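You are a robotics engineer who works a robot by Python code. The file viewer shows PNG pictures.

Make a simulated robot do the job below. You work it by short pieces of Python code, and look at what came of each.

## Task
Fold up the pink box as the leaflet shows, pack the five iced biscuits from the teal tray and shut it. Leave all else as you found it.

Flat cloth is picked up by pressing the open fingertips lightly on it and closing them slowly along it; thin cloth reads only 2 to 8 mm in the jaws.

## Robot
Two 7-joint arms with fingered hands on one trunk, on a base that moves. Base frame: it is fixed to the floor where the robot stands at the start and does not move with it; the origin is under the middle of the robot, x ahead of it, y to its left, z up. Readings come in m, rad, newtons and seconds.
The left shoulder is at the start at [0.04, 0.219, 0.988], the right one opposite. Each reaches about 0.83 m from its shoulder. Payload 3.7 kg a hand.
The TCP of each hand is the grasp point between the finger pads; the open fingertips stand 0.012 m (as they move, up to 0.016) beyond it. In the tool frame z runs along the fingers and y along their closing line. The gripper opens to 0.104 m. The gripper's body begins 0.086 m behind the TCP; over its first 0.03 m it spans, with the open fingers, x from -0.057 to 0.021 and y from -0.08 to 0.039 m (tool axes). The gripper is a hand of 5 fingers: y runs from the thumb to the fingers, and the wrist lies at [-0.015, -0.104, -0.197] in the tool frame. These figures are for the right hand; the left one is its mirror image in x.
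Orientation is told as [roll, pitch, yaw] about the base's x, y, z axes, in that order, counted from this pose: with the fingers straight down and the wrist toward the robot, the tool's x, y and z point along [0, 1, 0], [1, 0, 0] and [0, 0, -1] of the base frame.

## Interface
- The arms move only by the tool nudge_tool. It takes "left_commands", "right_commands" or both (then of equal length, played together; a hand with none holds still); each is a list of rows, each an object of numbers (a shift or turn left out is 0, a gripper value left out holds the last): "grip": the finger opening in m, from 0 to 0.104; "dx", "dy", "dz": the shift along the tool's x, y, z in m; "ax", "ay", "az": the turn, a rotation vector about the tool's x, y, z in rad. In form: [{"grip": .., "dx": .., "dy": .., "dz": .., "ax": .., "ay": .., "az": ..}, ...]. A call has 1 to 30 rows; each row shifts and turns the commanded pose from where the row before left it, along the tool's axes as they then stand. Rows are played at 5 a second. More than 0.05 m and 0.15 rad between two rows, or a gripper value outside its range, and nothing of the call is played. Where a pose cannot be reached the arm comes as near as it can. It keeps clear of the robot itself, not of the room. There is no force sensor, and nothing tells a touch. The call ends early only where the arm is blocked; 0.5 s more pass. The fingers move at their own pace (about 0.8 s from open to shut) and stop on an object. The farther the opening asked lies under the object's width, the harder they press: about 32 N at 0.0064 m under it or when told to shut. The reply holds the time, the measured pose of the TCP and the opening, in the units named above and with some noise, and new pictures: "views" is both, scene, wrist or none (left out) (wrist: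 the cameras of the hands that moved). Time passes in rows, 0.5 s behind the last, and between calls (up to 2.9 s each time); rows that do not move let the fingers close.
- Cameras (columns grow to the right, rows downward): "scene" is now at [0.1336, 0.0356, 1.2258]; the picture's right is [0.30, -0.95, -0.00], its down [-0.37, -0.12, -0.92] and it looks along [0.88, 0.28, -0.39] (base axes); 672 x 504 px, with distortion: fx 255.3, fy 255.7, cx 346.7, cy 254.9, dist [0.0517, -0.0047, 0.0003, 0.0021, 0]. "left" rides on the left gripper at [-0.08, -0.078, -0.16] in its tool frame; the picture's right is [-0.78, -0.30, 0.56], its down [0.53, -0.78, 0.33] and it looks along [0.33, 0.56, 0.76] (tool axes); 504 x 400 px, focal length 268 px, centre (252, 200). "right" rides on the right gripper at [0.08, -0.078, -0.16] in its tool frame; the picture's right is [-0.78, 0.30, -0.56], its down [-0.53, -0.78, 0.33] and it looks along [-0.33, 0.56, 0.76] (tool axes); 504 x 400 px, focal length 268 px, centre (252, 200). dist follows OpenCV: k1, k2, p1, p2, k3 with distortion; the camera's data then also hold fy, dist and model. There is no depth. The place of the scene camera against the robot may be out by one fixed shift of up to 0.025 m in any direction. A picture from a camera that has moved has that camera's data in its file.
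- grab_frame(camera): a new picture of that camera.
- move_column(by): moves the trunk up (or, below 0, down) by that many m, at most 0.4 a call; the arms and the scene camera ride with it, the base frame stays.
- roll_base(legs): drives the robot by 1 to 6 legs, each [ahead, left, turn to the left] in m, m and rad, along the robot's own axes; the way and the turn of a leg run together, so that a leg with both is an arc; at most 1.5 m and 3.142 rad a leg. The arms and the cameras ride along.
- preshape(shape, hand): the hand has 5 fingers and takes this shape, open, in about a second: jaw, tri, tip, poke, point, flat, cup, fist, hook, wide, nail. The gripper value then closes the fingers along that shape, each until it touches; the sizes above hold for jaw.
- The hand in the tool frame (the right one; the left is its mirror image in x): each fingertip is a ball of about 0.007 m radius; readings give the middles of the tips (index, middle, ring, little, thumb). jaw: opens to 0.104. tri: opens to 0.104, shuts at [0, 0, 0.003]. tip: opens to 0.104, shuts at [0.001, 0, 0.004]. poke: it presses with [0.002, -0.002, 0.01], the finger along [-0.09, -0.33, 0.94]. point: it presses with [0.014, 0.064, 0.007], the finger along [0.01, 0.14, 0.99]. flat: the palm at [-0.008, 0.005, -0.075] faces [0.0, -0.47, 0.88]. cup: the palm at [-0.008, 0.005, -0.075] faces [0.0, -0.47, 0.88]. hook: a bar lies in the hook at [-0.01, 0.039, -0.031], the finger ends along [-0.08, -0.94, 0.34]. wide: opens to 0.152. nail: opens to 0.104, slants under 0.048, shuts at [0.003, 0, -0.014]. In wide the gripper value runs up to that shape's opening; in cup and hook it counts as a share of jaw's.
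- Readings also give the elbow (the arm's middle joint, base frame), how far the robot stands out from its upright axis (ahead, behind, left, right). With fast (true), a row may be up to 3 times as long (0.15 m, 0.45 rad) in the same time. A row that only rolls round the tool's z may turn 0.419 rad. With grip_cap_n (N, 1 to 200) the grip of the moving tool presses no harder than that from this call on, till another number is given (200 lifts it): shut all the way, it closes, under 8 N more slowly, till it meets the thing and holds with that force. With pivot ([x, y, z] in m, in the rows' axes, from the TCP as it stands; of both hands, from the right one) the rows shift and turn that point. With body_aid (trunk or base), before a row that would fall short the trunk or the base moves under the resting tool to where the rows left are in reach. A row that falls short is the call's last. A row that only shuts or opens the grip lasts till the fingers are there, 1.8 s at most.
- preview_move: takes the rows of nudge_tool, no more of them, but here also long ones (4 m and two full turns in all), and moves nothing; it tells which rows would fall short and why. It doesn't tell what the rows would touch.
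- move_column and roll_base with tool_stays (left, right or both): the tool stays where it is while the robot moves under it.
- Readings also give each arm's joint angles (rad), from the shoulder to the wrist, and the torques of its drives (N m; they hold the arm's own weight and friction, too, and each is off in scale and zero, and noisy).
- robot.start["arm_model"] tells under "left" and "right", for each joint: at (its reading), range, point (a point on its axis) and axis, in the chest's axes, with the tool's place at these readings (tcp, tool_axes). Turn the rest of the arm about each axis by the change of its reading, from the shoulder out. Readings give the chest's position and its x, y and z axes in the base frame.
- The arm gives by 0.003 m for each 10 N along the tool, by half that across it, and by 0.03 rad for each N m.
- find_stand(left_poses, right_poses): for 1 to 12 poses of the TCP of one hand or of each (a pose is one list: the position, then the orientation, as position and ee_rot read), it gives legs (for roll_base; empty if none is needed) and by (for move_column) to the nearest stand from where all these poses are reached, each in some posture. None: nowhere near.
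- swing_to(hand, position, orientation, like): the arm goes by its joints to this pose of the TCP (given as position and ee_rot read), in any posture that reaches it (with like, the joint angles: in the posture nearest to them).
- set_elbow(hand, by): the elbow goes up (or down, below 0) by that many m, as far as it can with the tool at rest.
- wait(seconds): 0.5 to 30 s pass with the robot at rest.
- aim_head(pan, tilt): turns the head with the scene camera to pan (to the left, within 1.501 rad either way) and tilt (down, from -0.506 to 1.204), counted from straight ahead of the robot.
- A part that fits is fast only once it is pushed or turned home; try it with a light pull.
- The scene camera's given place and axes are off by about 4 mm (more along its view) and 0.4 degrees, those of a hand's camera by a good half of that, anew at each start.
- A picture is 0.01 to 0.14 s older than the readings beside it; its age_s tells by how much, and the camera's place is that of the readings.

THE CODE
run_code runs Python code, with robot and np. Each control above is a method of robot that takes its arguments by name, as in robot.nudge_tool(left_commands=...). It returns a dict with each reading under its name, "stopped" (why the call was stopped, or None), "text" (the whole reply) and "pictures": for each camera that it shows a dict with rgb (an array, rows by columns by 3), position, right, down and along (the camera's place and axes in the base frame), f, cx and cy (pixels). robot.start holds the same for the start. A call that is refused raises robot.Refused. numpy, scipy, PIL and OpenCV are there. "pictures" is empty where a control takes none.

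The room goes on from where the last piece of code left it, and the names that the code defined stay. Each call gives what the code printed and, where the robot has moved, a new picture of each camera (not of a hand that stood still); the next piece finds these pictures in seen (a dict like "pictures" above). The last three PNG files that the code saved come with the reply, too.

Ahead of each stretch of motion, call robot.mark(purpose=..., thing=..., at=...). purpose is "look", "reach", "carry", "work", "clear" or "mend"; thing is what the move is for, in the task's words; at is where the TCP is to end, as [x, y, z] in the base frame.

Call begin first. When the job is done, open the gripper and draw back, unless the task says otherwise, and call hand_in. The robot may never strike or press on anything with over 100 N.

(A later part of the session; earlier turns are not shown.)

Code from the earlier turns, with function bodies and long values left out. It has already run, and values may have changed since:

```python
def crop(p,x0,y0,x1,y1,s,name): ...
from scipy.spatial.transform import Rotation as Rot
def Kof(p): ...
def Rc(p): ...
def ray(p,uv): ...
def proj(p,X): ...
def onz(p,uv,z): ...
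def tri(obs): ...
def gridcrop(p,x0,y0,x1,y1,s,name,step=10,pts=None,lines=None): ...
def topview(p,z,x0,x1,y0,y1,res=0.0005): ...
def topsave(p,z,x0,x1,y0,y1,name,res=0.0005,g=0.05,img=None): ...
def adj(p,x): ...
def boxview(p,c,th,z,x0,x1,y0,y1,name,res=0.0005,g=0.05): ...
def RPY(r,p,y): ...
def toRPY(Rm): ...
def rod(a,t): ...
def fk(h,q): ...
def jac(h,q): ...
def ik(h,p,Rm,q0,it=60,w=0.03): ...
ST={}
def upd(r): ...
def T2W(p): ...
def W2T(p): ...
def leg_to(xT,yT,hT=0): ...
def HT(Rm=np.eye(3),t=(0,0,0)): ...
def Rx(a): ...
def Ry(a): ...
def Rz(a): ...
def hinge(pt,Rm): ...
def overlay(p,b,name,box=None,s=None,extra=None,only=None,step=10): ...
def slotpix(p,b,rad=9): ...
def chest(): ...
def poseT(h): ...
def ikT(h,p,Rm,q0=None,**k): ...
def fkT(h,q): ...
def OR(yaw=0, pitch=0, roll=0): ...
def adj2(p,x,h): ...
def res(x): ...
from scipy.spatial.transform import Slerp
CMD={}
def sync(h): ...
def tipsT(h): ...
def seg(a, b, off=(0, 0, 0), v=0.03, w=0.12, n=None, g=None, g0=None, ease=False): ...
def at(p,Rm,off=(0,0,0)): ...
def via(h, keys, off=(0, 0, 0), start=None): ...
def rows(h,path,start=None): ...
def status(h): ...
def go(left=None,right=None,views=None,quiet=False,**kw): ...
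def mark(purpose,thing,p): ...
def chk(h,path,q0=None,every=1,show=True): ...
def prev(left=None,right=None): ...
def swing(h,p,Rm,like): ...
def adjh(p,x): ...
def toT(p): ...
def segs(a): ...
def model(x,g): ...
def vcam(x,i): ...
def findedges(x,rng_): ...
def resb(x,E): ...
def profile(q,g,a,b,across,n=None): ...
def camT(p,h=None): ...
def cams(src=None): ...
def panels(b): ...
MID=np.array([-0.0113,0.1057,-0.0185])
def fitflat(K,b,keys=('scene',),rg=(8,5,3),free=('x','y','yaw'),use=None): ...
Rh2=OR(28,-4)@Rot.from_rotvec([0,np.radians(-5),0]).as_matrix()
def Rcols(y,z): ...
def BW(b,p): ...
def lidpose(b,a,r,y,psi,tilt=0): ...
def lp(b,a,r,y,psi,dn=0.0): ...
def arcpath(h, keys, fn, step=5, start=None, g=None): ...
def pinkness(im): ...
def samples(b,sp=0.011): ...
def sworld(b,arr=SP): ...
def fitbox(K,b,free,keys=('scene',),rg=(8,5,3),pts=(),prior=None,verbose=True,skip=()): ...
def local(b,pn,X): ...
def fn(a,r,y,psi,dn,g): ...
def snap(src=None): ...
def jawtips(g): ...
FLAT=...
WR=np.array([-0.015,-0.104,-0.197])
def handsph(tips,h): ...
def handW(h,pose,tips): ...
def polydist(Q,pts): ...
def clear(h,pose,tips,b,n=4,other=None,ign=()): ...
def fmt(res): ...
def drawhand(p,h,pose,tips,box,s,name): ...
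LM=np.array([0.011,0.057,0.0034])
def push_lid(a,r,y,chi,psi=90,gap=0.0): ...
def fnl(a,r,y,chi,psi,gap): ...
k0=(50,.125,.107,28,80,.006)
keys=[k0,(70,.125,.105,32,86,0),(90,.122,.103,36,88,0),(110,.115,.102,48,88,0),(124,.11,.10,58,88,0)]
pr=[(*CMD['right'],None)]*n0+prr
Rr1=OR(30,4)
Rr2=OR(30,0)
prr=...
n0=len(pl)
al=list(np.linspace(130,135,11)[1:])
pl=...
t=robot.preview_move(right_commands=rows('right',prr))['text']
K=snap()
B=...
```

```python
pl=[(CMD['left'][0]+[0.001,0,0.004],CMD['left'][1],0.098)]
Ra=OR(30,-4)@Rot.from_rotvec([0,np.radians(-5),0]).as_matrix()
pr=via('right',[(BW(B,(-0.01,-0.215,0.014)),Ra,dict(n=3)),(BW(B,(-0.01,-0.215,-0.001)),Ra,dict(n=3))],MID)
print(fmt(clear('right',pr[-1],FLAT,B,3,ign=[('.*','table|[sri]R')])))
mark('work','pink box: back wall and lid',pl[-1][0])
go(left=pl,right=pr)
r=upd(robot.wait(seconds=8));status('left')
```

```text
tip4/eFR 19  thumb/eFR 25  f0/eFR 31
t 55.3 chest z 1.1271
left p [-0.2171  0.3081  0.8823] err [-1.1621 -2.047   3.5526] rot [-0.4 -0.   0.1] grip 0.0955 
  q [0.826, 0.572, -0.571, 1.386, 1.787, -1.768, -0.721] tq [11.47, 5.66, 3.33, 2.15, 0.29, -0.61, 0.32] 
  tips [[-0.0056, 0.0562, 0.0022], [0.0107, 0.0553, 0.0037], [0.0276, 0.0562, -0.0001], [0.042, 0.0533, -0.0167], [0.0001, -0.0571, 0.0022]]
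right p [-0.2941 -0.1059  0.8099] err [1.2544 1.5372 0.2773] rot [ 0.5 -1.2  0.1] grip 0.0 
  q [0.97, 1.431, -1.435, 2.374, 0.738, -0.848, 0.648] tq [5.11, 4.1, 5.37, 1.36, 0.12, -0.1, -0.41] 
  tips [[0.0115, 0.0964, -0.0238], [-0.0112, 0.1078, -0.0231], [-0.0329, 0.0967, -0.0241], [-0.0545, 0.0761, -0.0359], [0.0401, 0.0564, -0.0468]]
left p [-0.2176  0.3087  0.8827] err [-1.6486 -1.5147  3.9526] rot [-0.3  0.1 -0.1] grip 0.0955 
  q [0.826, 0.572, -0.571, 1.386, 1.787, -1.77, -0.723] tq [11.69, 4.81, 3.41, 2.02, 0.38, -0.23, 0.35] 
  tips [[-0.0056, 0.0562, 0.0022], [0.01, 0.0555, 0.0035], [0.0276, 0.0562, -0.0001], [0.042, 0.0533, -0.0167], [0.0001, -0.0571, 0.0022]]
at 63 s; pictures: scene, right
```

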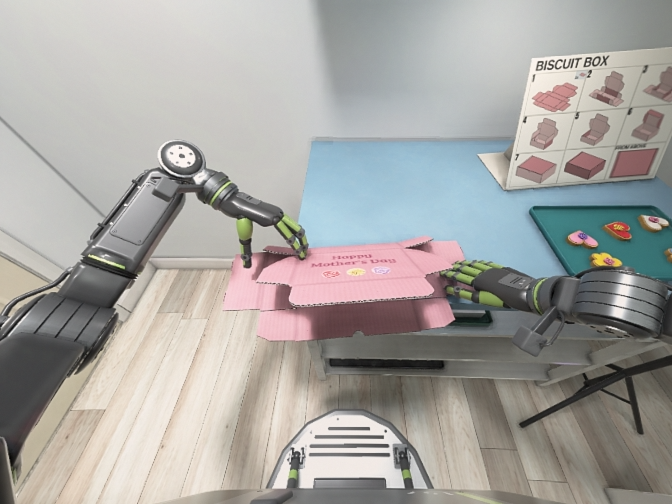

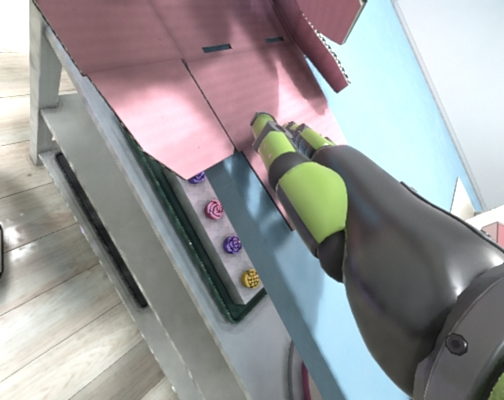

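```python
seen2=dict(seen);seen2['left']=robot.grab_frame(camera='left')['pictures']['left']
K=snap(seen2);B=fitbox(K,dict(B,yaw=5.5,lid=11,dL=0),['x','y','yaw','B','lid','tuck','dR'],keys=('scene','left','right'),rg=(8,5,3))
print(local(B,'lid',tipsT('left')))
keys=[(146,.095,.10,78,90,0),(128,.103,.10,62,88,0),(110,.112,.102,48,88,0),(90,.12,.105,36,88,0),(70,.125,.112,32,86,0),(52,.125,.125,28,80,0.004)]
pl=arcpath('left',keys,fnl,step=6)
print(pl[0][0]-CMD['left'][0])
mark('clear','pink box: back wall and lid',pl[-1][0])
go(left=pl,views='both')
```

```text
fit {'x': (-0.2062, 0.0002), 'y': (0.1547, 0.0003), 'yaw': (5.3, 0.1), 'B': (133.7, 0.8), 'lid': (14.2, 1.2), 'tuck': (-1.4, 18.0), 'dR': (8.2, 0.9)} {'scene': 125, 'left': 56, 'right': 23} 0.57
[[ 0.1827  0.099  -0.0002]
 [ 0.167   0.0984 -0.0001]
 [ 0.1499  0.0969 -0.0053]
 [ 0.1366  0.1011 -0.0225]
 [ 0.1677  0.2104  0.0148]]
[-0.0143 -0.0015  0.0093]
Traceback (most recent call last):
  File "code52", line 9, in <module>
    go(left=pl,views='both')
    ~~^^^^^^^^^^^^^^^^^^^^^^
  File "code18", line 44, in go
    a={k+'_commands':rows(k,P[k][i:i+30]) for k in P}
                     ~~~~^^^^^^^^^^^^^^^^
  File "code18", line 33, in rows
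    assert np.linalg.norm(d)<0.0499 and np.linalg.norm(a)<0.1499,(np.linalg.norm(d),np.linalg.norm(a))
           ^^^^^^^^^^^^^^^^^^^^^^^^^^^^^^^^^^^^^^^^^^^^^^^^^^^^^
AssertionError: (np.float64(0.017151152125147374), np.float64(0.2888024310353861))
at 63 s; pictures: none, as the robot has not moved
```

```python
K=snap();B=fitbox(K,dict(B,B=62,lid=2),['x','y','yaw','B','lid','tuck','dL','dR'],keys=('scene','left'),rg=(14,10,8,5,3))
overlay(K['scene'],B,'a.png');print(local(B,'dL',tipsT('left')))
```

```text
fit {'x': (-0.2067, 0.0002), 'y': (0.155, 0.0003), 'yaw': (5.2, 0.1), 'B': (51.1, 3.8), 'lid': (34.4, 6.6), 'tuck': (-1.4, 18.0), 'dL': (0.0, 18.0), 'dR': (-7.5, 2.3)} {'scene': 70, 'left': 34} 0.57
[[0.1516 0.0986 0.1225]
 [0.1443 0.0981 0.1086]
 [0.1409 0.0967 0.091 ]
 [0.15   0.1009 0.0712]
 [0.1314 0.2101 0.1163]]
at 63 s; pictures: a.png
```

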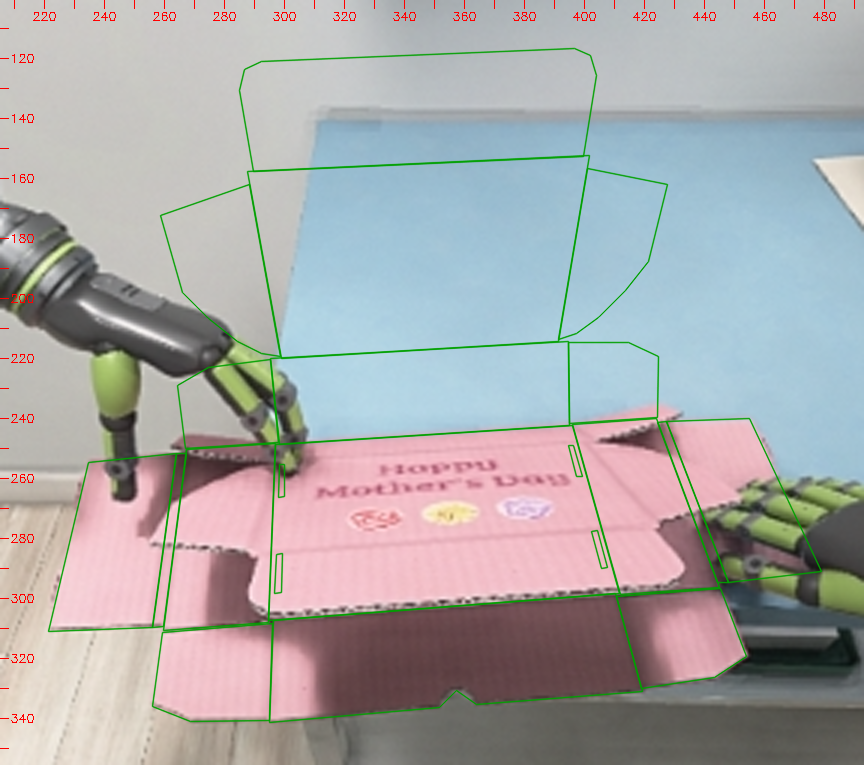

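```python
B.update(x=-0.2064,y=0.1548,yaw=5.3,B=133,lid=11,tuck=0,dL=0,dR=0)
def dense(h,path,start=None):
    cur=start or CMD[h];o=[]
    for k in path:
        n=int(max(1,np.ceil(max(np.linalg.norm(k[0]-cur[0])/0.048,np.linalg.norm(Rot.from_matrix(cur[1].T@k[1]).as_rotvec())/0.146))))
        o+=seg(cur,k,n=n,g=k[2] if len(k)>2 else None);cur=k
    return o
keys=[(128,.10,.10,64,89,0),(110,.112,.102,48,88,0),(90,.12,.105,36,88,0),(70,.125,.112,32,86,0),(52,.125,.125,28,80,0.004)]
pl=dense('left',seg(CMD['left'],push_lid(*keys[0]),LM,w=0.13,g=0.098)+arcpath('left',keys,fnl,step=6))
print(len(pl));chk('left',pl,every=6)
mark('clear','pink box: back wall and lid',pl[-1][0])
go(left=pl,views='both')
K=snap(robot.grab_frame(camera='scene')['pictures']|robot.grab_frame(camera='left')['pictures'])
B=fitbox(K,dict(B,B=60,lid=3),['x','y','yaw','B','lid','tuck','dL','dR'],keys=('scene','left'),rg=(14,10,8,5,3))
overlay(K['scene'],B,'a.png');print(local(B,'dL',tipsT('left')))
```

```text
19
0 [-0.217  0.31   0.883] [ 0.87  0.63 -0.69  1.32  1.93 -1.69 -0.72] err 0.000 0.00 mg 0.31 [-0.4   0.55  0.97]
6 [-0.216  0.304  0.918] [ 0.67  0.63 -0.52  1.22  2.26 -1.58 -0.37] err 0.000 0.00 mg 0.43 [-0.43  0.55  0.93]
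12 [-0.168  0.302  0.956] [ 0.5   0.48 -0.16  1.3   2.09 -1.43  0.28] err 0.000 0.00 mg 0.58 [-0.45  0.52  0.89]
18 [-0.093  0.322  0.948] [ 0.56  0.39 -0.06  1.12  1.96 -1.36  0.79] err 0.000 0.00 mg 0.64 [-0.44  0.49  0.89]
t 67.5 chest z 1.1305
left p [-0.0948  0.3218  0.951 ] err [-1.6795 -0.4465  3.1116] rot [ 0.1  0.  -0.2] grip 0.0959 
  q [0.607, 0.6, -0.44, 1.143, 2.332, -1.171, 0.675] tq [12.11, 7.3, 4.62, 3.74, 1.0, -0.08, 0.38] 
  tips [[-0.0056, 0.0562, 0.0022], [0.01, 0.0555, 0.0035], [0.0276, 0.0562, -0.0001], [0.042, 0.0533, -0.0167], [0.0001, -0.0571, 0.0022]]
fit {'x': (-0.2103, 0.0002), 'y': (0.1539, 0.0003), 'yaw': (5.6, 0.1), 'B': (70.8, 0.7), 'lid': (10.9, 1.2), 'tuck': (4.7, 1.4), 'dL': (9.8, 1.7), 'dR': (12.4, 1.8)} {'scene': 144, 'left': 77} 0.65
[[ 0.1975  0.1162 -0.0725]
 [ 0.1849  0.1143 -0.0634]
 [ 0.1682  0.1153 -0.0566]
 [ 0.1509  0.1291 -0.0552]
 [ 0.2344  0.1836  0.011 ]]
at 67 s; pictures: scene, left, a.png
```

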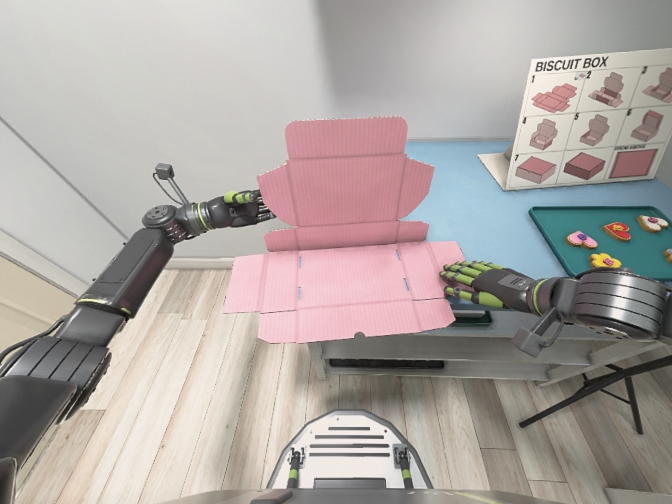

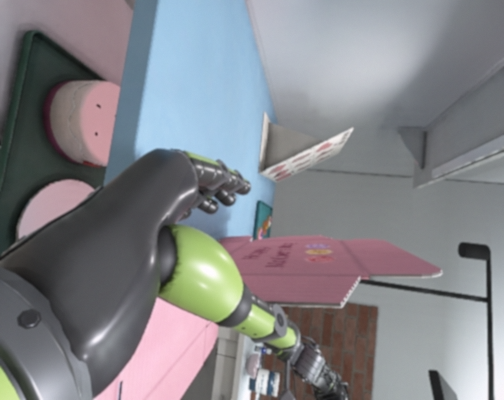

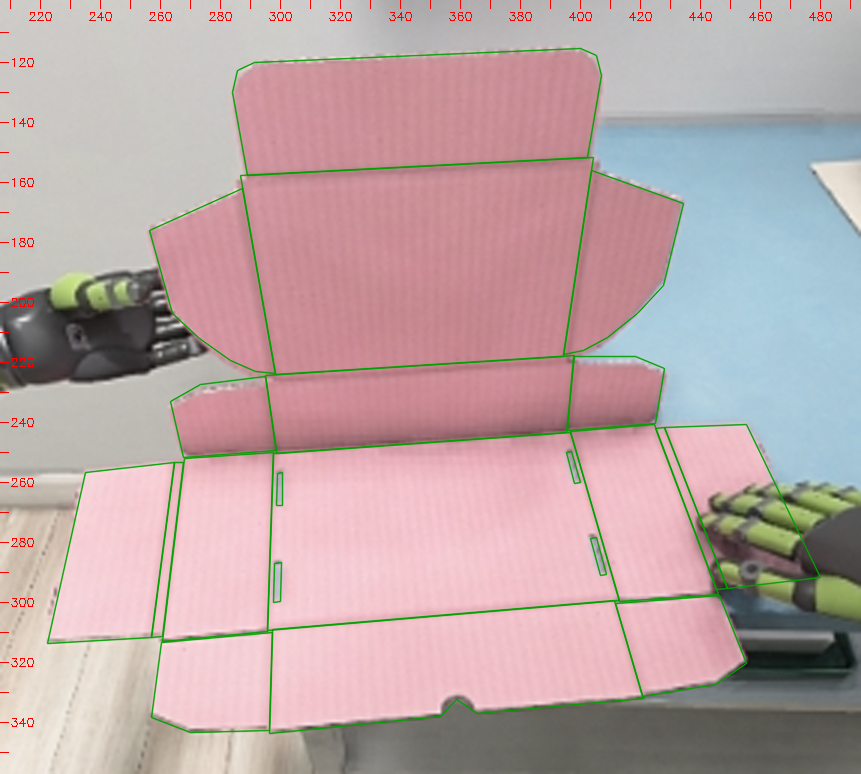

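```python
overlay(K['left'],B,'a.png',box=(150,200,470,400),s=4);gridcrop(K['left'],150,200,470,400,4,'b.png');gridcrop(K['scene'],240,105,450,265,6,'c.png')
```

```text
at 67 s; pictures: a.png, b.png, c.png
```

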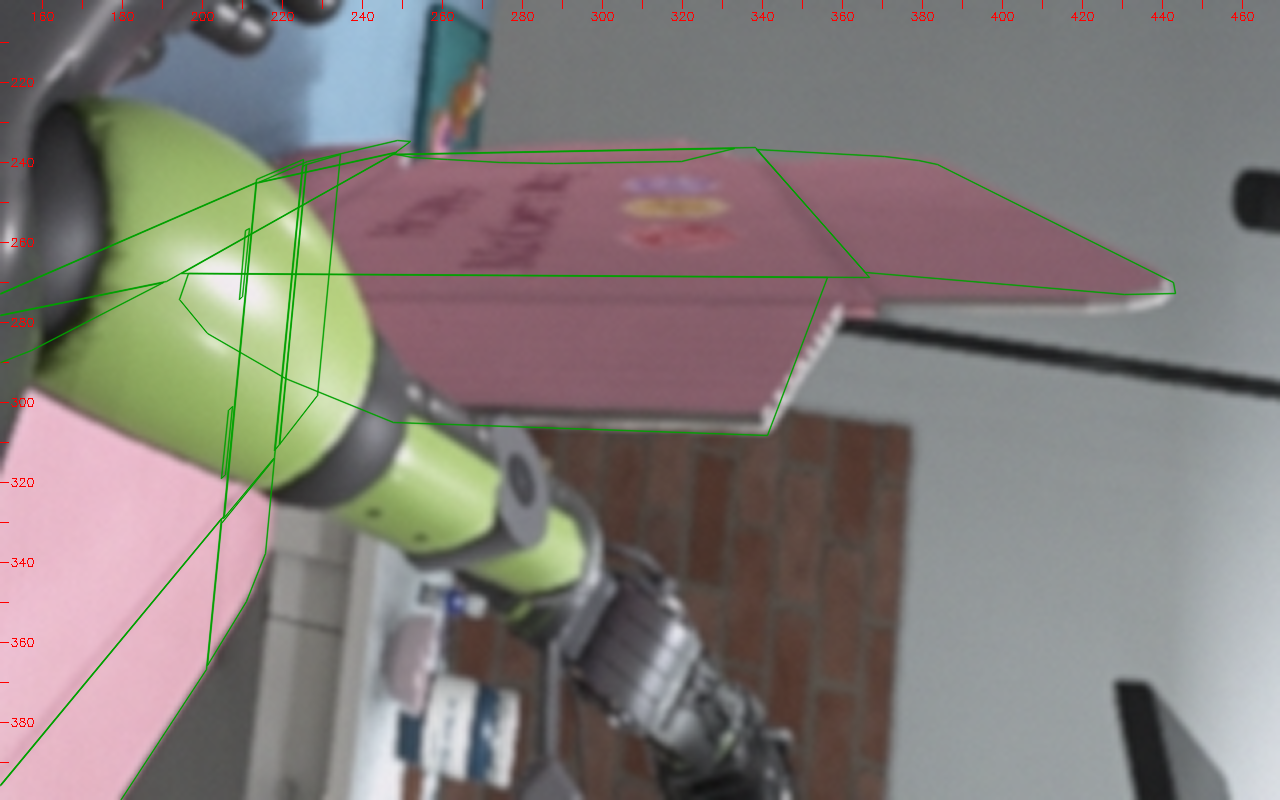

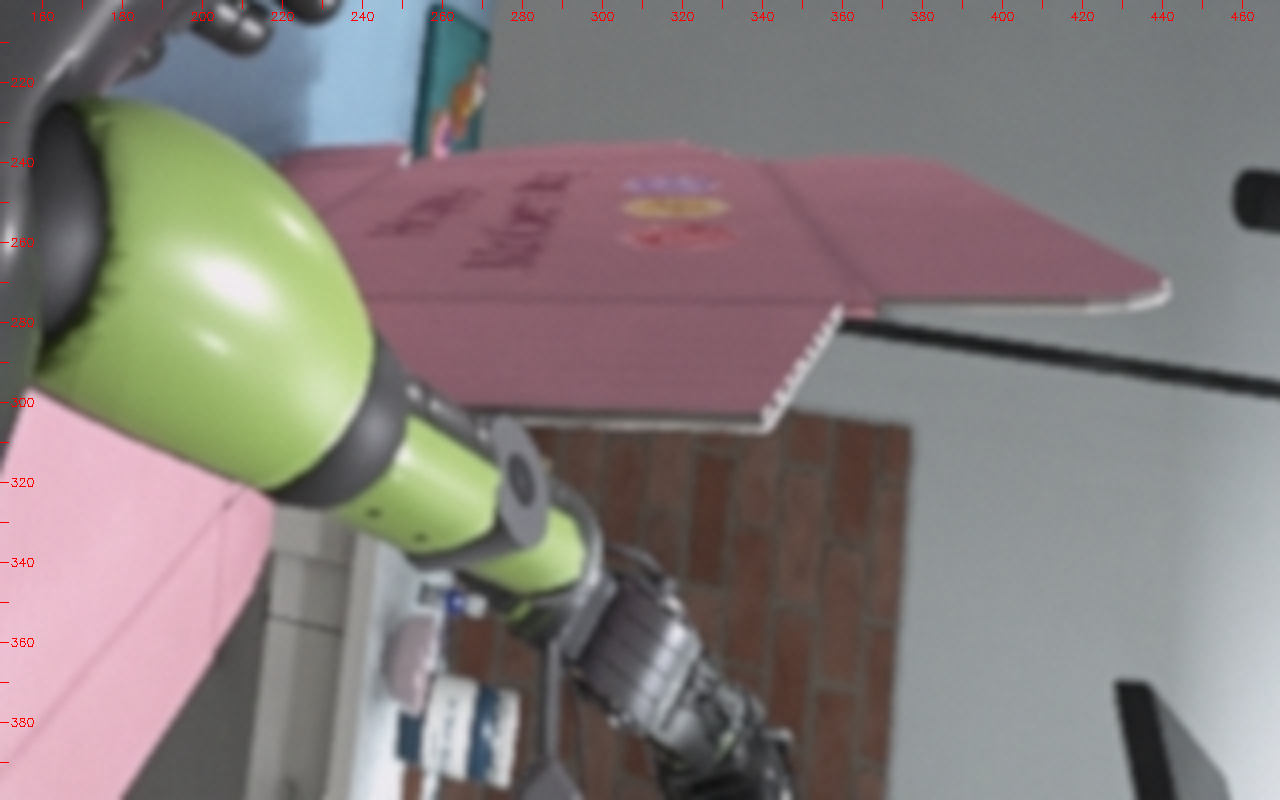

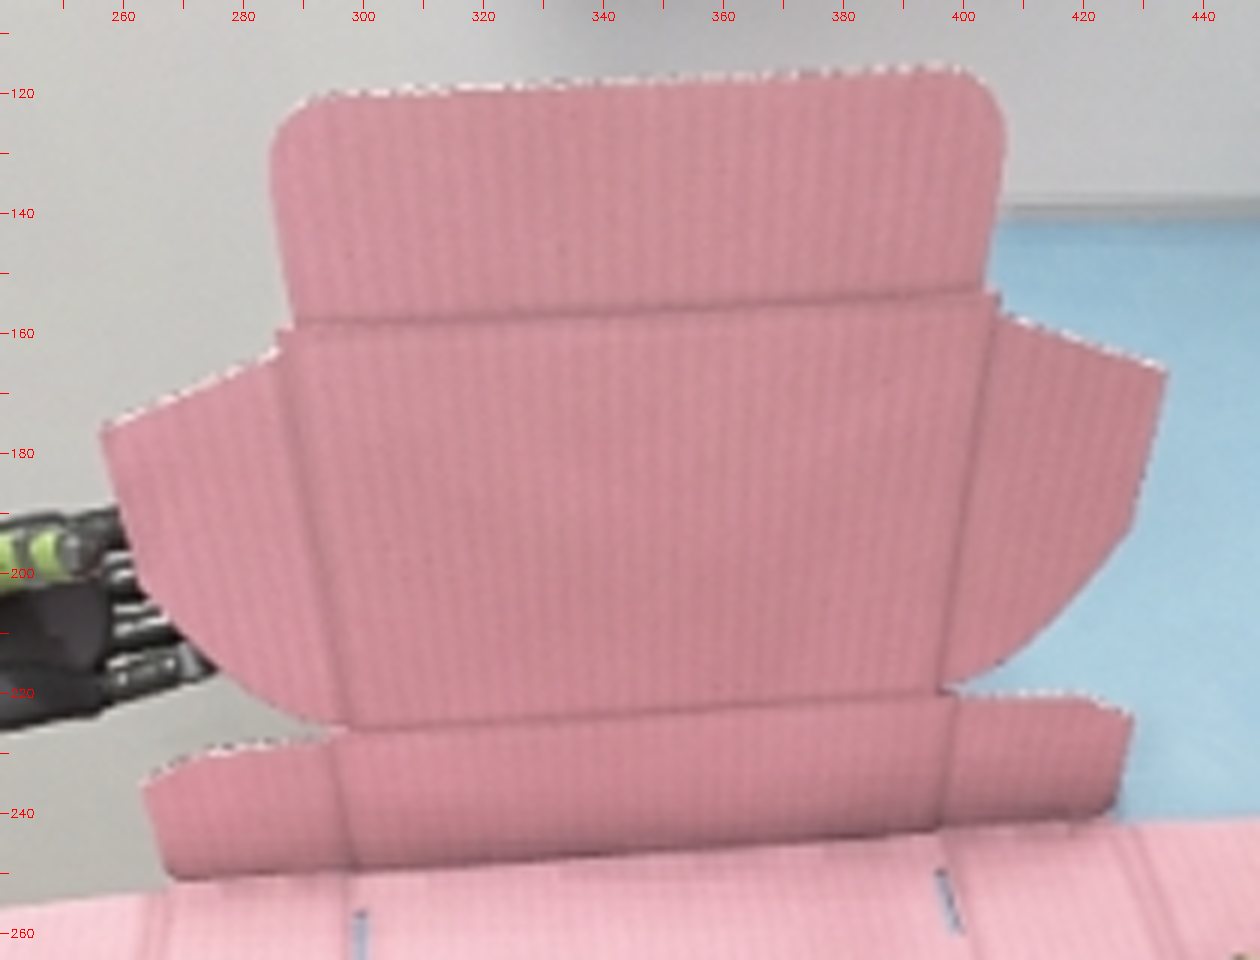

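```python
pts=[('scene','B',(.1442,.117),(294.5,226.8)),('scene','B',(.1442,-.117),(398.5,220.3)),('left','lid',(.294,.109),(368,276)),('left','lid',(.294,-.109),(341,240))]
B=fitbox(K,dict(B,B=80,lid=2,dL=0,dR=0,tuck=0),['x','y','yaw','B','lid'],keys=('scene','left'),rg=(5,3),pts=pts)
overlay(K['left'],B,'a.png',box=(150,200,470,400),s=3);overlay(K['scene'],B,'b.png')
```

```text
fit {'x': (-0.2103, 0.0002), 'y': (0.1537, 0.0002), 'yaw': (5.6, 0.1), 'B': (79.1, 0.4), 'lid': (1.3, 0.6)} {'scene': 150, 'left': 73} 0.69
at 67 s; pictures: a.png, b.png
```

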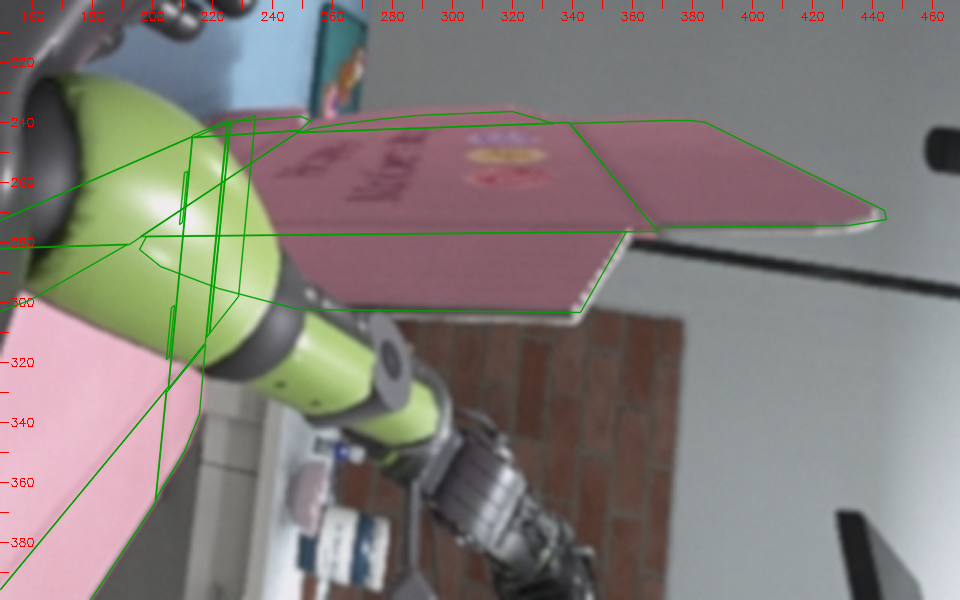

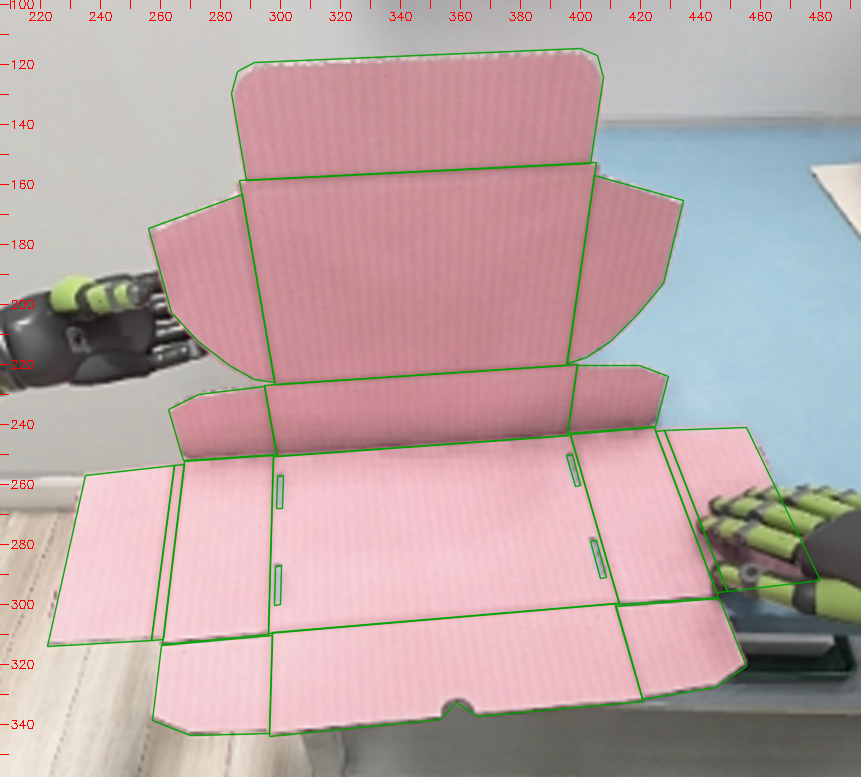

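```python
def contact(h,tips,b,pn,xy,Rm,ref,gap=0.0,side=-1):
    # put tool point ref at panel point xy on the outer face, then shift along the normal until the hand just touches the panel
    panels(b);Mx,pts=panels.FR[pn];n=Mx[:3,2]*side;X=(Mx@[*xy,0,1])[:3];s,lab=handsph(tips,h);p=X-Rm@ref
    d=0.06
    for it in range(25):
        Q=(p+n*d+s[:,:3]@Rm.T-Mx[:3,3])@Mx[:3,:3];e=(polydist(Q,pts)-s[:,3]).min();d-=e*(0.9 if it<20 else 1)
        if abs(e)<1e-4:break
    return p+n*(d+gap),Rm
def scan(h,path,tips,b,other=None,ign=(),every=1,n=3):
    for i,k in enumerate(path):
        if i%every and i!=len(path)-1:continue
        t=tips(k) if callable(tips) else tips;bb=b[i] if isinstance(b,list) else b
        print(i,fmt(clear(h,k,t,bb,n,other,ign)))
JT=lambda k:jawtips(k[2])
def OB(b,yaw=0,pitch=0,roll=0): return Rz(b['yaw'])@OR(yaw,pitch,roll)
Rla=OB(B,-85,0);pa_=BW(B,(0.014,0.035,0.006))
cur=CMD['left'];Rmid=Slerp([0,1],Rot.from_matrix([cur[1],Rla]))([0.3,0.75]).as_matrix()
pl=via('left',[(BW(B,(0.115,0.245,0.135)),Rmid[0],dict(g=0.07,g0=0.098)),(BW(B,(0.025,0.215,0.10)),Rmid[1],dict(g=0.05,g0=0.07)),(BW(B,(0.012,0.06,0.035)),Rla,dict(g=0.05,v=0.035)),(pa_+[0,0,0.008],Rla,dict(g=0.05,n=2)),(pa_,Rla,dict(g=0.05,n=2))])
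oth=handW('right',poseT('right'),FLAT);scan('left',pl,JT,B,oth,every=2);chk('left',pl,every=5)
oth=handW('left',pl[-1],jawtips(0.05));q=None
def Rflat(yaw,pitch,roll=0): return OB(B,yaw,pitch)@Rot.from_rotvec(np.radians(roll)*np.array([0,0.88,0.47])).as_matrix()
def fnF(a,r,y,yaw,pitch,roll,gap):
    return contact('right',FLAT,dict(B,F=a),'F',(-.0764-r,y),Rflat(yaw,pitch,roll),MID,gap)
for k in[(0,.048,-.0,48,52,0,.005),(25,.05,-.0,48,42,0,0),(55,.052,0,48,30,0,0),(90,.052,-.01,48,15,0,0),(115,.052,-.015,48,0,0,0),(135,.052,-.02,48,-12,0,0)]:
    ps=fnF(*k);q,ep,er,mg,el=ikT('right',*ps,q);print(k[0],q.round(2),round(ep,3),round(mg,2),el.round(2),(ps[0]+ps[1]@WR).round(2),fmt(clear('right',ps,FLAT,dict(B,F=k[0]),6,oth)))
```

```text
0 tip4/dL 21  thumb/dL 28  tip2/dL 56
2 tip4/dL 45  thumb/dL 53  tip1/dL 53
4 tip1/dL 50  tip0/dL 51  tip2/dL 58
6 tip0/dL 55  tip1/dL 58  f0/dL 67
8 tip0/dL 36  tip1/dL 43  f0/dL 46
10 tip0/dL 24  f0/dL 29  tip1/dL 33
12 f0/dL 24  f1/dL 26  tip0/dL 29
14 f1/dL 13  f0/dL 25  f2/dL 25
16 f2/dL 19  f1/dL 24  f3/dL 28
18 palm/dL -1  f3/dL -0  tip3/dL 14
20 palm/dL 10  palm/lid 11  f3/lid 12
22 tip3/B 21  f3/B 23  f3/lid 23
24 tip1/base 3  tip0/base 3  tip4/base 4
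26 tip1/base -5  tip0/base -5  tip4/base -4
0 [-0.097  0.335  0.949] [ 0.64  0.54 -0.32  1.03  2.2  -1.33  0.61] err 0.000 0.00 mg 0.66 [-0.43  0.53  0.92]
5 [-0.116  0.396  0.956] [ 0.93  0.55 -0.34  0.65  2.04 -1.76  0.12] err 0.000 0.00 mg 0.25 [-0.38  0.53  0.98]
10 [-0.155  0.393  0.944] [ 0.96  0.69 -0.6   0.91  2.1  -1.72 -0.24] err 0.000 0.00 mg 0.29 [-0.39  0.57  1.  ]
15 [-0.198  0.374  0.926] [ 0.92  0.87 -0.73  1.39  2.02 -1.53 -0.46] err 0.000 0.00 mg 0.47 [-0.43  0.61  1.01]
20 [-0.205  0.266  0.879] [ 0.97  0.76 -0.95  1.74  1.64 -1.26 -0.46] err 0.000 0.00 mg 0.74 [-0.4   0.58  1.  ]
25 [-0.2    0.19   0.833] [ 1.    0.58 -1.13  1.74  1.36 -1.14 -0.41] err 0.000 0.00 mg 0.77 [-0.37  0.53  0.99]
26 [-0.2    0.19   0.829] [ 1.    0.58 -1.14  1.74  1.36 -1.13 -0.41] err 0.000 0.00 mg 0.78 [-0.37  0.53  0.99]
0 [ 0.43  0.91 -1.74  1.87 -1.97 -0.78  2.51] 0.0 0.49 [-0.52 -0.3   0.94] [-0.49 -0.08  0.75] tip1/F 5  tip2/F 8  f1/F 9  f2/F 12  tip0/F 13  f0/F 20
25 [ 0.32  1.07 -1.55  2.16 -1.64 -0.5   2.17] 0.0 0.36 [-0.55 -0.33  0.97] [-0.5  -0.08  0.83] tip2/F 0  tip1/F 3  f2/F 5  f1/F 9  tip3/F 9  f3/F 12
55 [ 0.42  1.17 -1.51  2.41 -0.71 -0.45  1.38] 0.0 0.1 [-0.54 -0.35  1.  ] [-0.49 -0.08  0.91] tip2/F 0  tip3/F 4  f2/F 7  tip1/F 9  f3/F 9  f1/F 16
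90 [ 0.85  1.2  -1.57  2.51  0.24 -0.7   0.82] 0.033 0.0 [-0.5  -0.35  1.04] [-0.45 -0.07  0.99] tip2/F 0  tip3/F 3  f2/F 9  f3/F 10  tip1/F 11  f1/F 19
115 [ 1.12  1.05 -1.47  2.51  0.84 -1.05  0.64] 0.009 0.0 [-0.44 -0.33  1.06] [-0.4  -0.04  1.06] tip2/F 0  tip3/F 6  tip1/F 8  f2/F 10  f3/F 15  f1/F 18
135 [ 1.29  0.89 -1.46  2.39  1.14 -1.26  0.58] 0.0 0.13 [-0.4  -0.3   1.07] [-0.35 -0.01  1.09] tip2/F 0  tip1/F 4  f2/F 11  tip3/F 12  f1/F 16  f3/F 22
at 67 s; pictures: none, as the robot has not moved
```

```python
Rla=OB(B,-80,0);pa_=BW(B,(0.012,0.05,0.006))
Rmid=Slerp([0,1],Rot.from_matrix([cur[1],Rla]))([0.25,0.75]).as_matrix()
pl=via('left',[(BW(B,(0.105,0.24,0.13)),Rmid[0],dict(g=0.07,g0=0.098)),(BW(B,(-0.005,0.215,0.09)),Rmid[1],dict(g=0.05,g0=0.07,w=.14)),(BW(B,(-0.008,0.075,0.035)),Rla,dict(g=0.05,v=0.035)),(pa_+[0,0,0.008],Rla,dict(g=0.05,n=2)),(pa_,Rla,dict(g=0.05,n=2))])
scan('left',pl,JT,B,handW('right',poseT('right'),FLAT),every=2,n=2)
q=None;oth=handW('left',pl[-1],jawtips(0.05))
keysF=[(0,.048,.035,38,48,0,.005),(25,.05,.035,38,42,0,0),(55,.052,.035,38,34,0,0),(90,.052,.035,38,24,0,0),(115,.052,.03,38,10,0,0),(136,.052,.025,38,-5,0,0)]
for k in keysF:
    ps=fnF(*k);q,ep,er,mg,el=ikT('right',*ps,q);print(k[0],q.round(2),round(ep,3),round(mg,2),el.round(2),(ps[0]+ps[1]@WR).round(2),fmt(clear('right',ps,FLAT,dict(B,F=k[0]),4,oth,ign=[('tip[0-3]|f[0-3]','F')])))
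```

```text
0 tip4/dL 25  thumb/dL 32
2 tip1/dL 46  tip0/dL 48
4 tip0/dL 48  tip1/dL 51
6 tip0/dL 29  f0/dL 38
8 f0/dL 30  tip0/dL 31
10 f1/dL 26  tip2/eBL 33
12 f1/dL 37  f2/dL 38
14 f3/dL 29  tip3/eBL 36
16 palm/dL 31  f3/dL 31
18 tip1/base 24  tip0/base 24
20 tip1/base 3  tip0/base 3
22 tip1/base -5  tip0/base -5
0 [ 0.11  0.79 -1.46  1.98 -1.68 -0.7   2.04] 0.0 0.54 [-0.58 -0.28  0.9 ] [-0.53 -0.01  0.77] tip2/base 36  tip2/table 42  tip1/base 42  palm/F 46
25 [ 0.03  0.86 -1.34  2.19 -1.34 -0.6   1.67] 0.0 0.32 [-0.59 -0.29  0.91] [-0.54 -0.02  0.83] tip2/base 37  tip3/base 43  tip1/base 43  tip2/table 45
55 [ 0.1   0.9  -1.34  2.4  -0.81 -0.7   1.22] 0.0 0.12 [-0.58 -0.3   0.92] [-0.53 -0.01  0.89] tip2/base 42  tip3/base 44  tip1/base 46  tip2/table 48
90 [ 0.33  0.87 -1.33  2.51 -0.27 -0.96  0.93] 0.014 0.0 [-0.53 -0.3   0.93] [-0.49 -0.01  0.95] tip2/base 47  tip1/base 47  tip3/base 48  tip2/table 50
115 [ 0.63  0.78 -1.27  2.51  0.28 -1.29  0.83] 0.027 0.0 [-0.46 -0.27  0.94] [-0.45  0.01  1.01] tip1/base 46  tip1/table 47  tip0/base 48  tip2/base 49
136 [ 1.05  0.68 -1.36  2.46  0.76 -1.45  0.91] 0.0 0.06 [-0.38 -0.25  1.01] [-0.4   0.04  1.06] tip2/other-f0 35  tip1/base 36  tip1/table 38  tip0/base 40
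at 67 s; pictures: none, as the robot has not moved
```

```python
pa_=BW(B,(0.002,0.05,0.006))
pl=via('left',[(BW(B,(0.105,0.24,0.13)),Rmid[0],dict(g=0.07,g0=0.098)),(BW(B,(-0.005,0.215,0.09)),Rmid[1],dict(g=0.05,g0=0.07,w=.14)),(BW(B,(-0.008,0.075,0.035)),Rla,dict(g=0.05,v=0.035)),(pa_+[0,0,0.008],Rla,dict(g=0.05,n=2)),(pa_,Rla,dict(g=0.05,n=2))])
mark('reach','pink box: floor panel',pa_)
go(left=dense('left',pl));print(tipsT('left'))
```

```text
t 72.6 chest z 1.1285
left p [-0.2148  0.2024  0.8344] err [-1.6086 -1.2912  5.7834] rot [-0.1  0.1 -0.1] grip 0.0505 
  q [0.764, 0.538, -0.836, 1.868, 1.173, -1.33, -0.337] tq [9.34, 4.0, 3.53, 1.7, 0.08, 0.03, 0.34] 
  tips [[-0.0058, 0.0322, 0.0045], [0.0111, 0.0323, 0.0048], [0.0269, 0.0323, -0.0008], [0.0421, 0.0342, -0.0124], [-0.0003, -0.0321, 0.0036]]
[[-0.2118  0.1698  0.8299]
 [-0.1955  0.1742  0.8296]
 [-0.1802  0.1785  0.8352]
 [-0.1651  0.1807  0.8467]
 [-0.2237  0.2332  0.8308]]
at 73 s; pictures: scene, left
```

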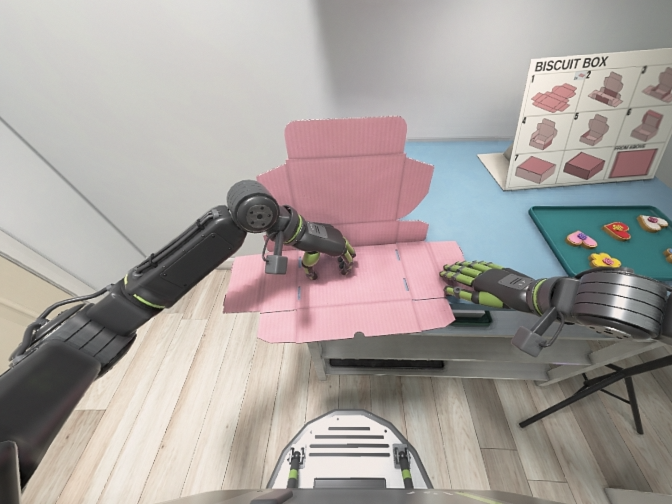

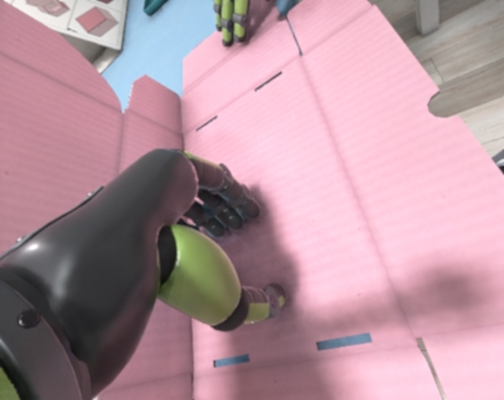

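```python
p,Rm=CMD['left']
pl=seg(CMD['left'],(p+[0.036,0.002,0],Rz(-6)@Rm),n=4,g=0.05)
mark('carry','pink box',pl[-1][0])
r=go(left=pl,views='both')
K=snap(r['pictures']);B=fitbox(K,dict(B,x=-0.19,y=0.155,yaw=1),['x','y','yaw','B'],keys=('scene','left'),rg=(9,6,4,3))
overlay(K['scene'],B,'a.png');overlay(K['left'],B,'b.png',box=(0,0,504,400),s=2);print(local(B,'base',tipsT('left')))
```

```text
t 73.9 chest z 1.1284
left p [-0.1796  0.2035  0.8353] err [-2.4194 -2.2047  6.6834] rot [-0.1  0.4 -0. ] grip 0.0501 
  q [0.841, 0.478, -0.838, 1.67, 1.279, -1.353, -0.546] tq [11.43, 3.21, 4.13, 1.1, -0.55, 0.56, 0.24] 
  tips [[-0.0058, 0.0322, 0.0045], [0.0111, 0.0323, 0.0048], [0.0269, 0.0323, -0.0008], [0.0417, 0.0337, -0.0121], [-0.0003, -0.0321, 0.0036]]
fit {'x': (-0.2103, 0.0002), 'y': (0.1541, 0.0002), 'yaw': (5.5, 0.1), 'B': (72.4, 0.2)} {'scene': 133, 'left': 38} 0.48
[[0.0317 0.0137 0.0083]
 [0.0486 0.0148 0.0078]
 [0.0644 0.0159 0.0133]
 [0.0793 0.0156 0.0245]
 [0.0326 0.0782 0.0091]]
at 74 s; pictures: scene, left, a.png, b.png
```

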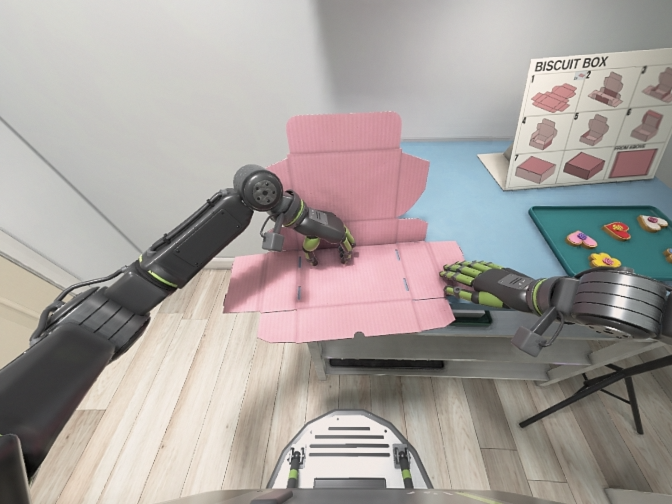

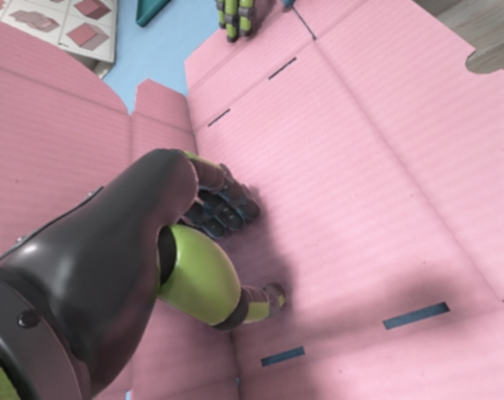

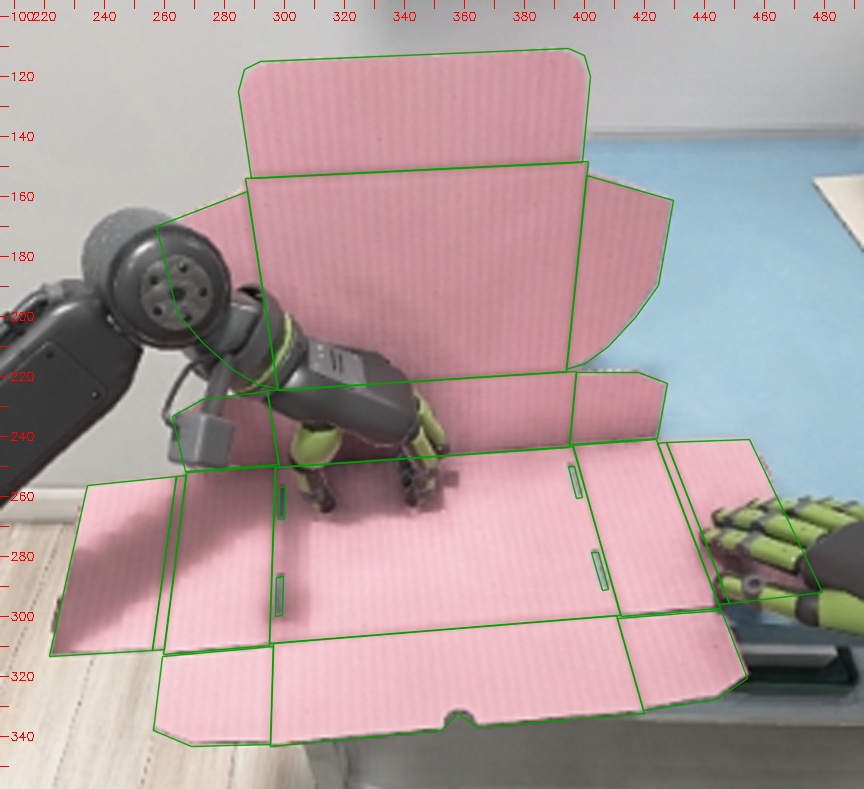

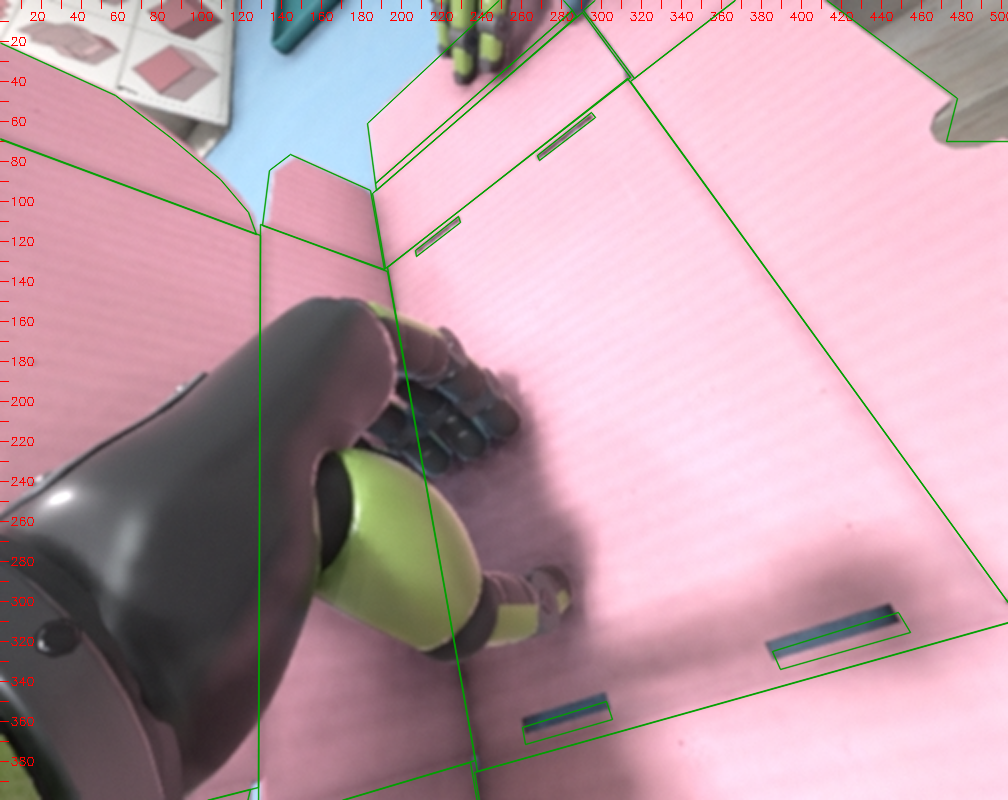

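```python
p,Rm=CMD['left']
pl=seg(CMD['left'],(p+[-0.024,0.0,0.001],Rz(8)@Rm),n=2,g=0.05)
mark('mend','pink box: floor panel',pl[-1][0])
go(left=pl)
mark('reach','pink box: front wall',BW(B,(-0.2,0,0)))
r=upd(robot.move_column(by=0.06,tool_stays='both'));print(r['stopped'],ST['chest position']);status('left');status('right')
```

```text
t 74.8 chest z 1.1284
left p [-0.201   0.2045  0.8348] err [ 0.2104 -1.145   5.1834] rot [-0.1 -0.2 -0.1] grip 0.0501 
  q [0.778, 0.529, -0.833, 1.831, 1.164, -1.319, -0.332] tq [9.5, 3.24, 2.97, 1.73, 0.38, -0.35, 0.49] 
  tips [[-0.0058, 0.0322, 0.0045], [0.0109, 0.0326, 0.0034], [0.0269, 0.0323, -0.0008], [0.0425, 0.0342, -0.0116], [0.0035, -0.0334, 0.003]]
None [0.1086, 0.1166, 1.1894]
left p [-0.2014  0.2035  0.8342] err [-0.1507 -2.1888  4.5834] rot [-0.2  0.  -0.1] grip 0.0503 
  q [0.691, 0.527, -0.885, 1.751, 1.115, -1.196, -0.417] tq [9.29, 3.37, 3.41, 2.0, 0.06, -0.08, 0.4] 
  tips [[-0.0058, 0.0322, 0.0045], [0.0111, 0.0329, 0.0037], [0.0269, 0.0323, -0.0008], [0.0425, 0.0342, -0.0116], [-0.0018, -0.0333, 0.0033]]
right p [-0.2948 -0.1062  0.8104] err [0.5519 1.1959 0.7773] rot [ 0.6 -1.5  0.3] grip 0.0 
  q [0.913, 1.353, -1.576, 2.258, 0.497, -0.733, 0.775] tq [4.5, 5.63, 4.45, 1.74, 0.4, -0.53, -0.36] 
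  tips [[0.0125, 0.0961, -0.0256], [-0.0109, 0.1063, -0.02], [-0.0329, 0.0967, -0.0241], [-0.0545, 0.0761, -0.0359], [0.0401, 0.0564, -0.0468]]
at 76 s; pictures: scene, left
```

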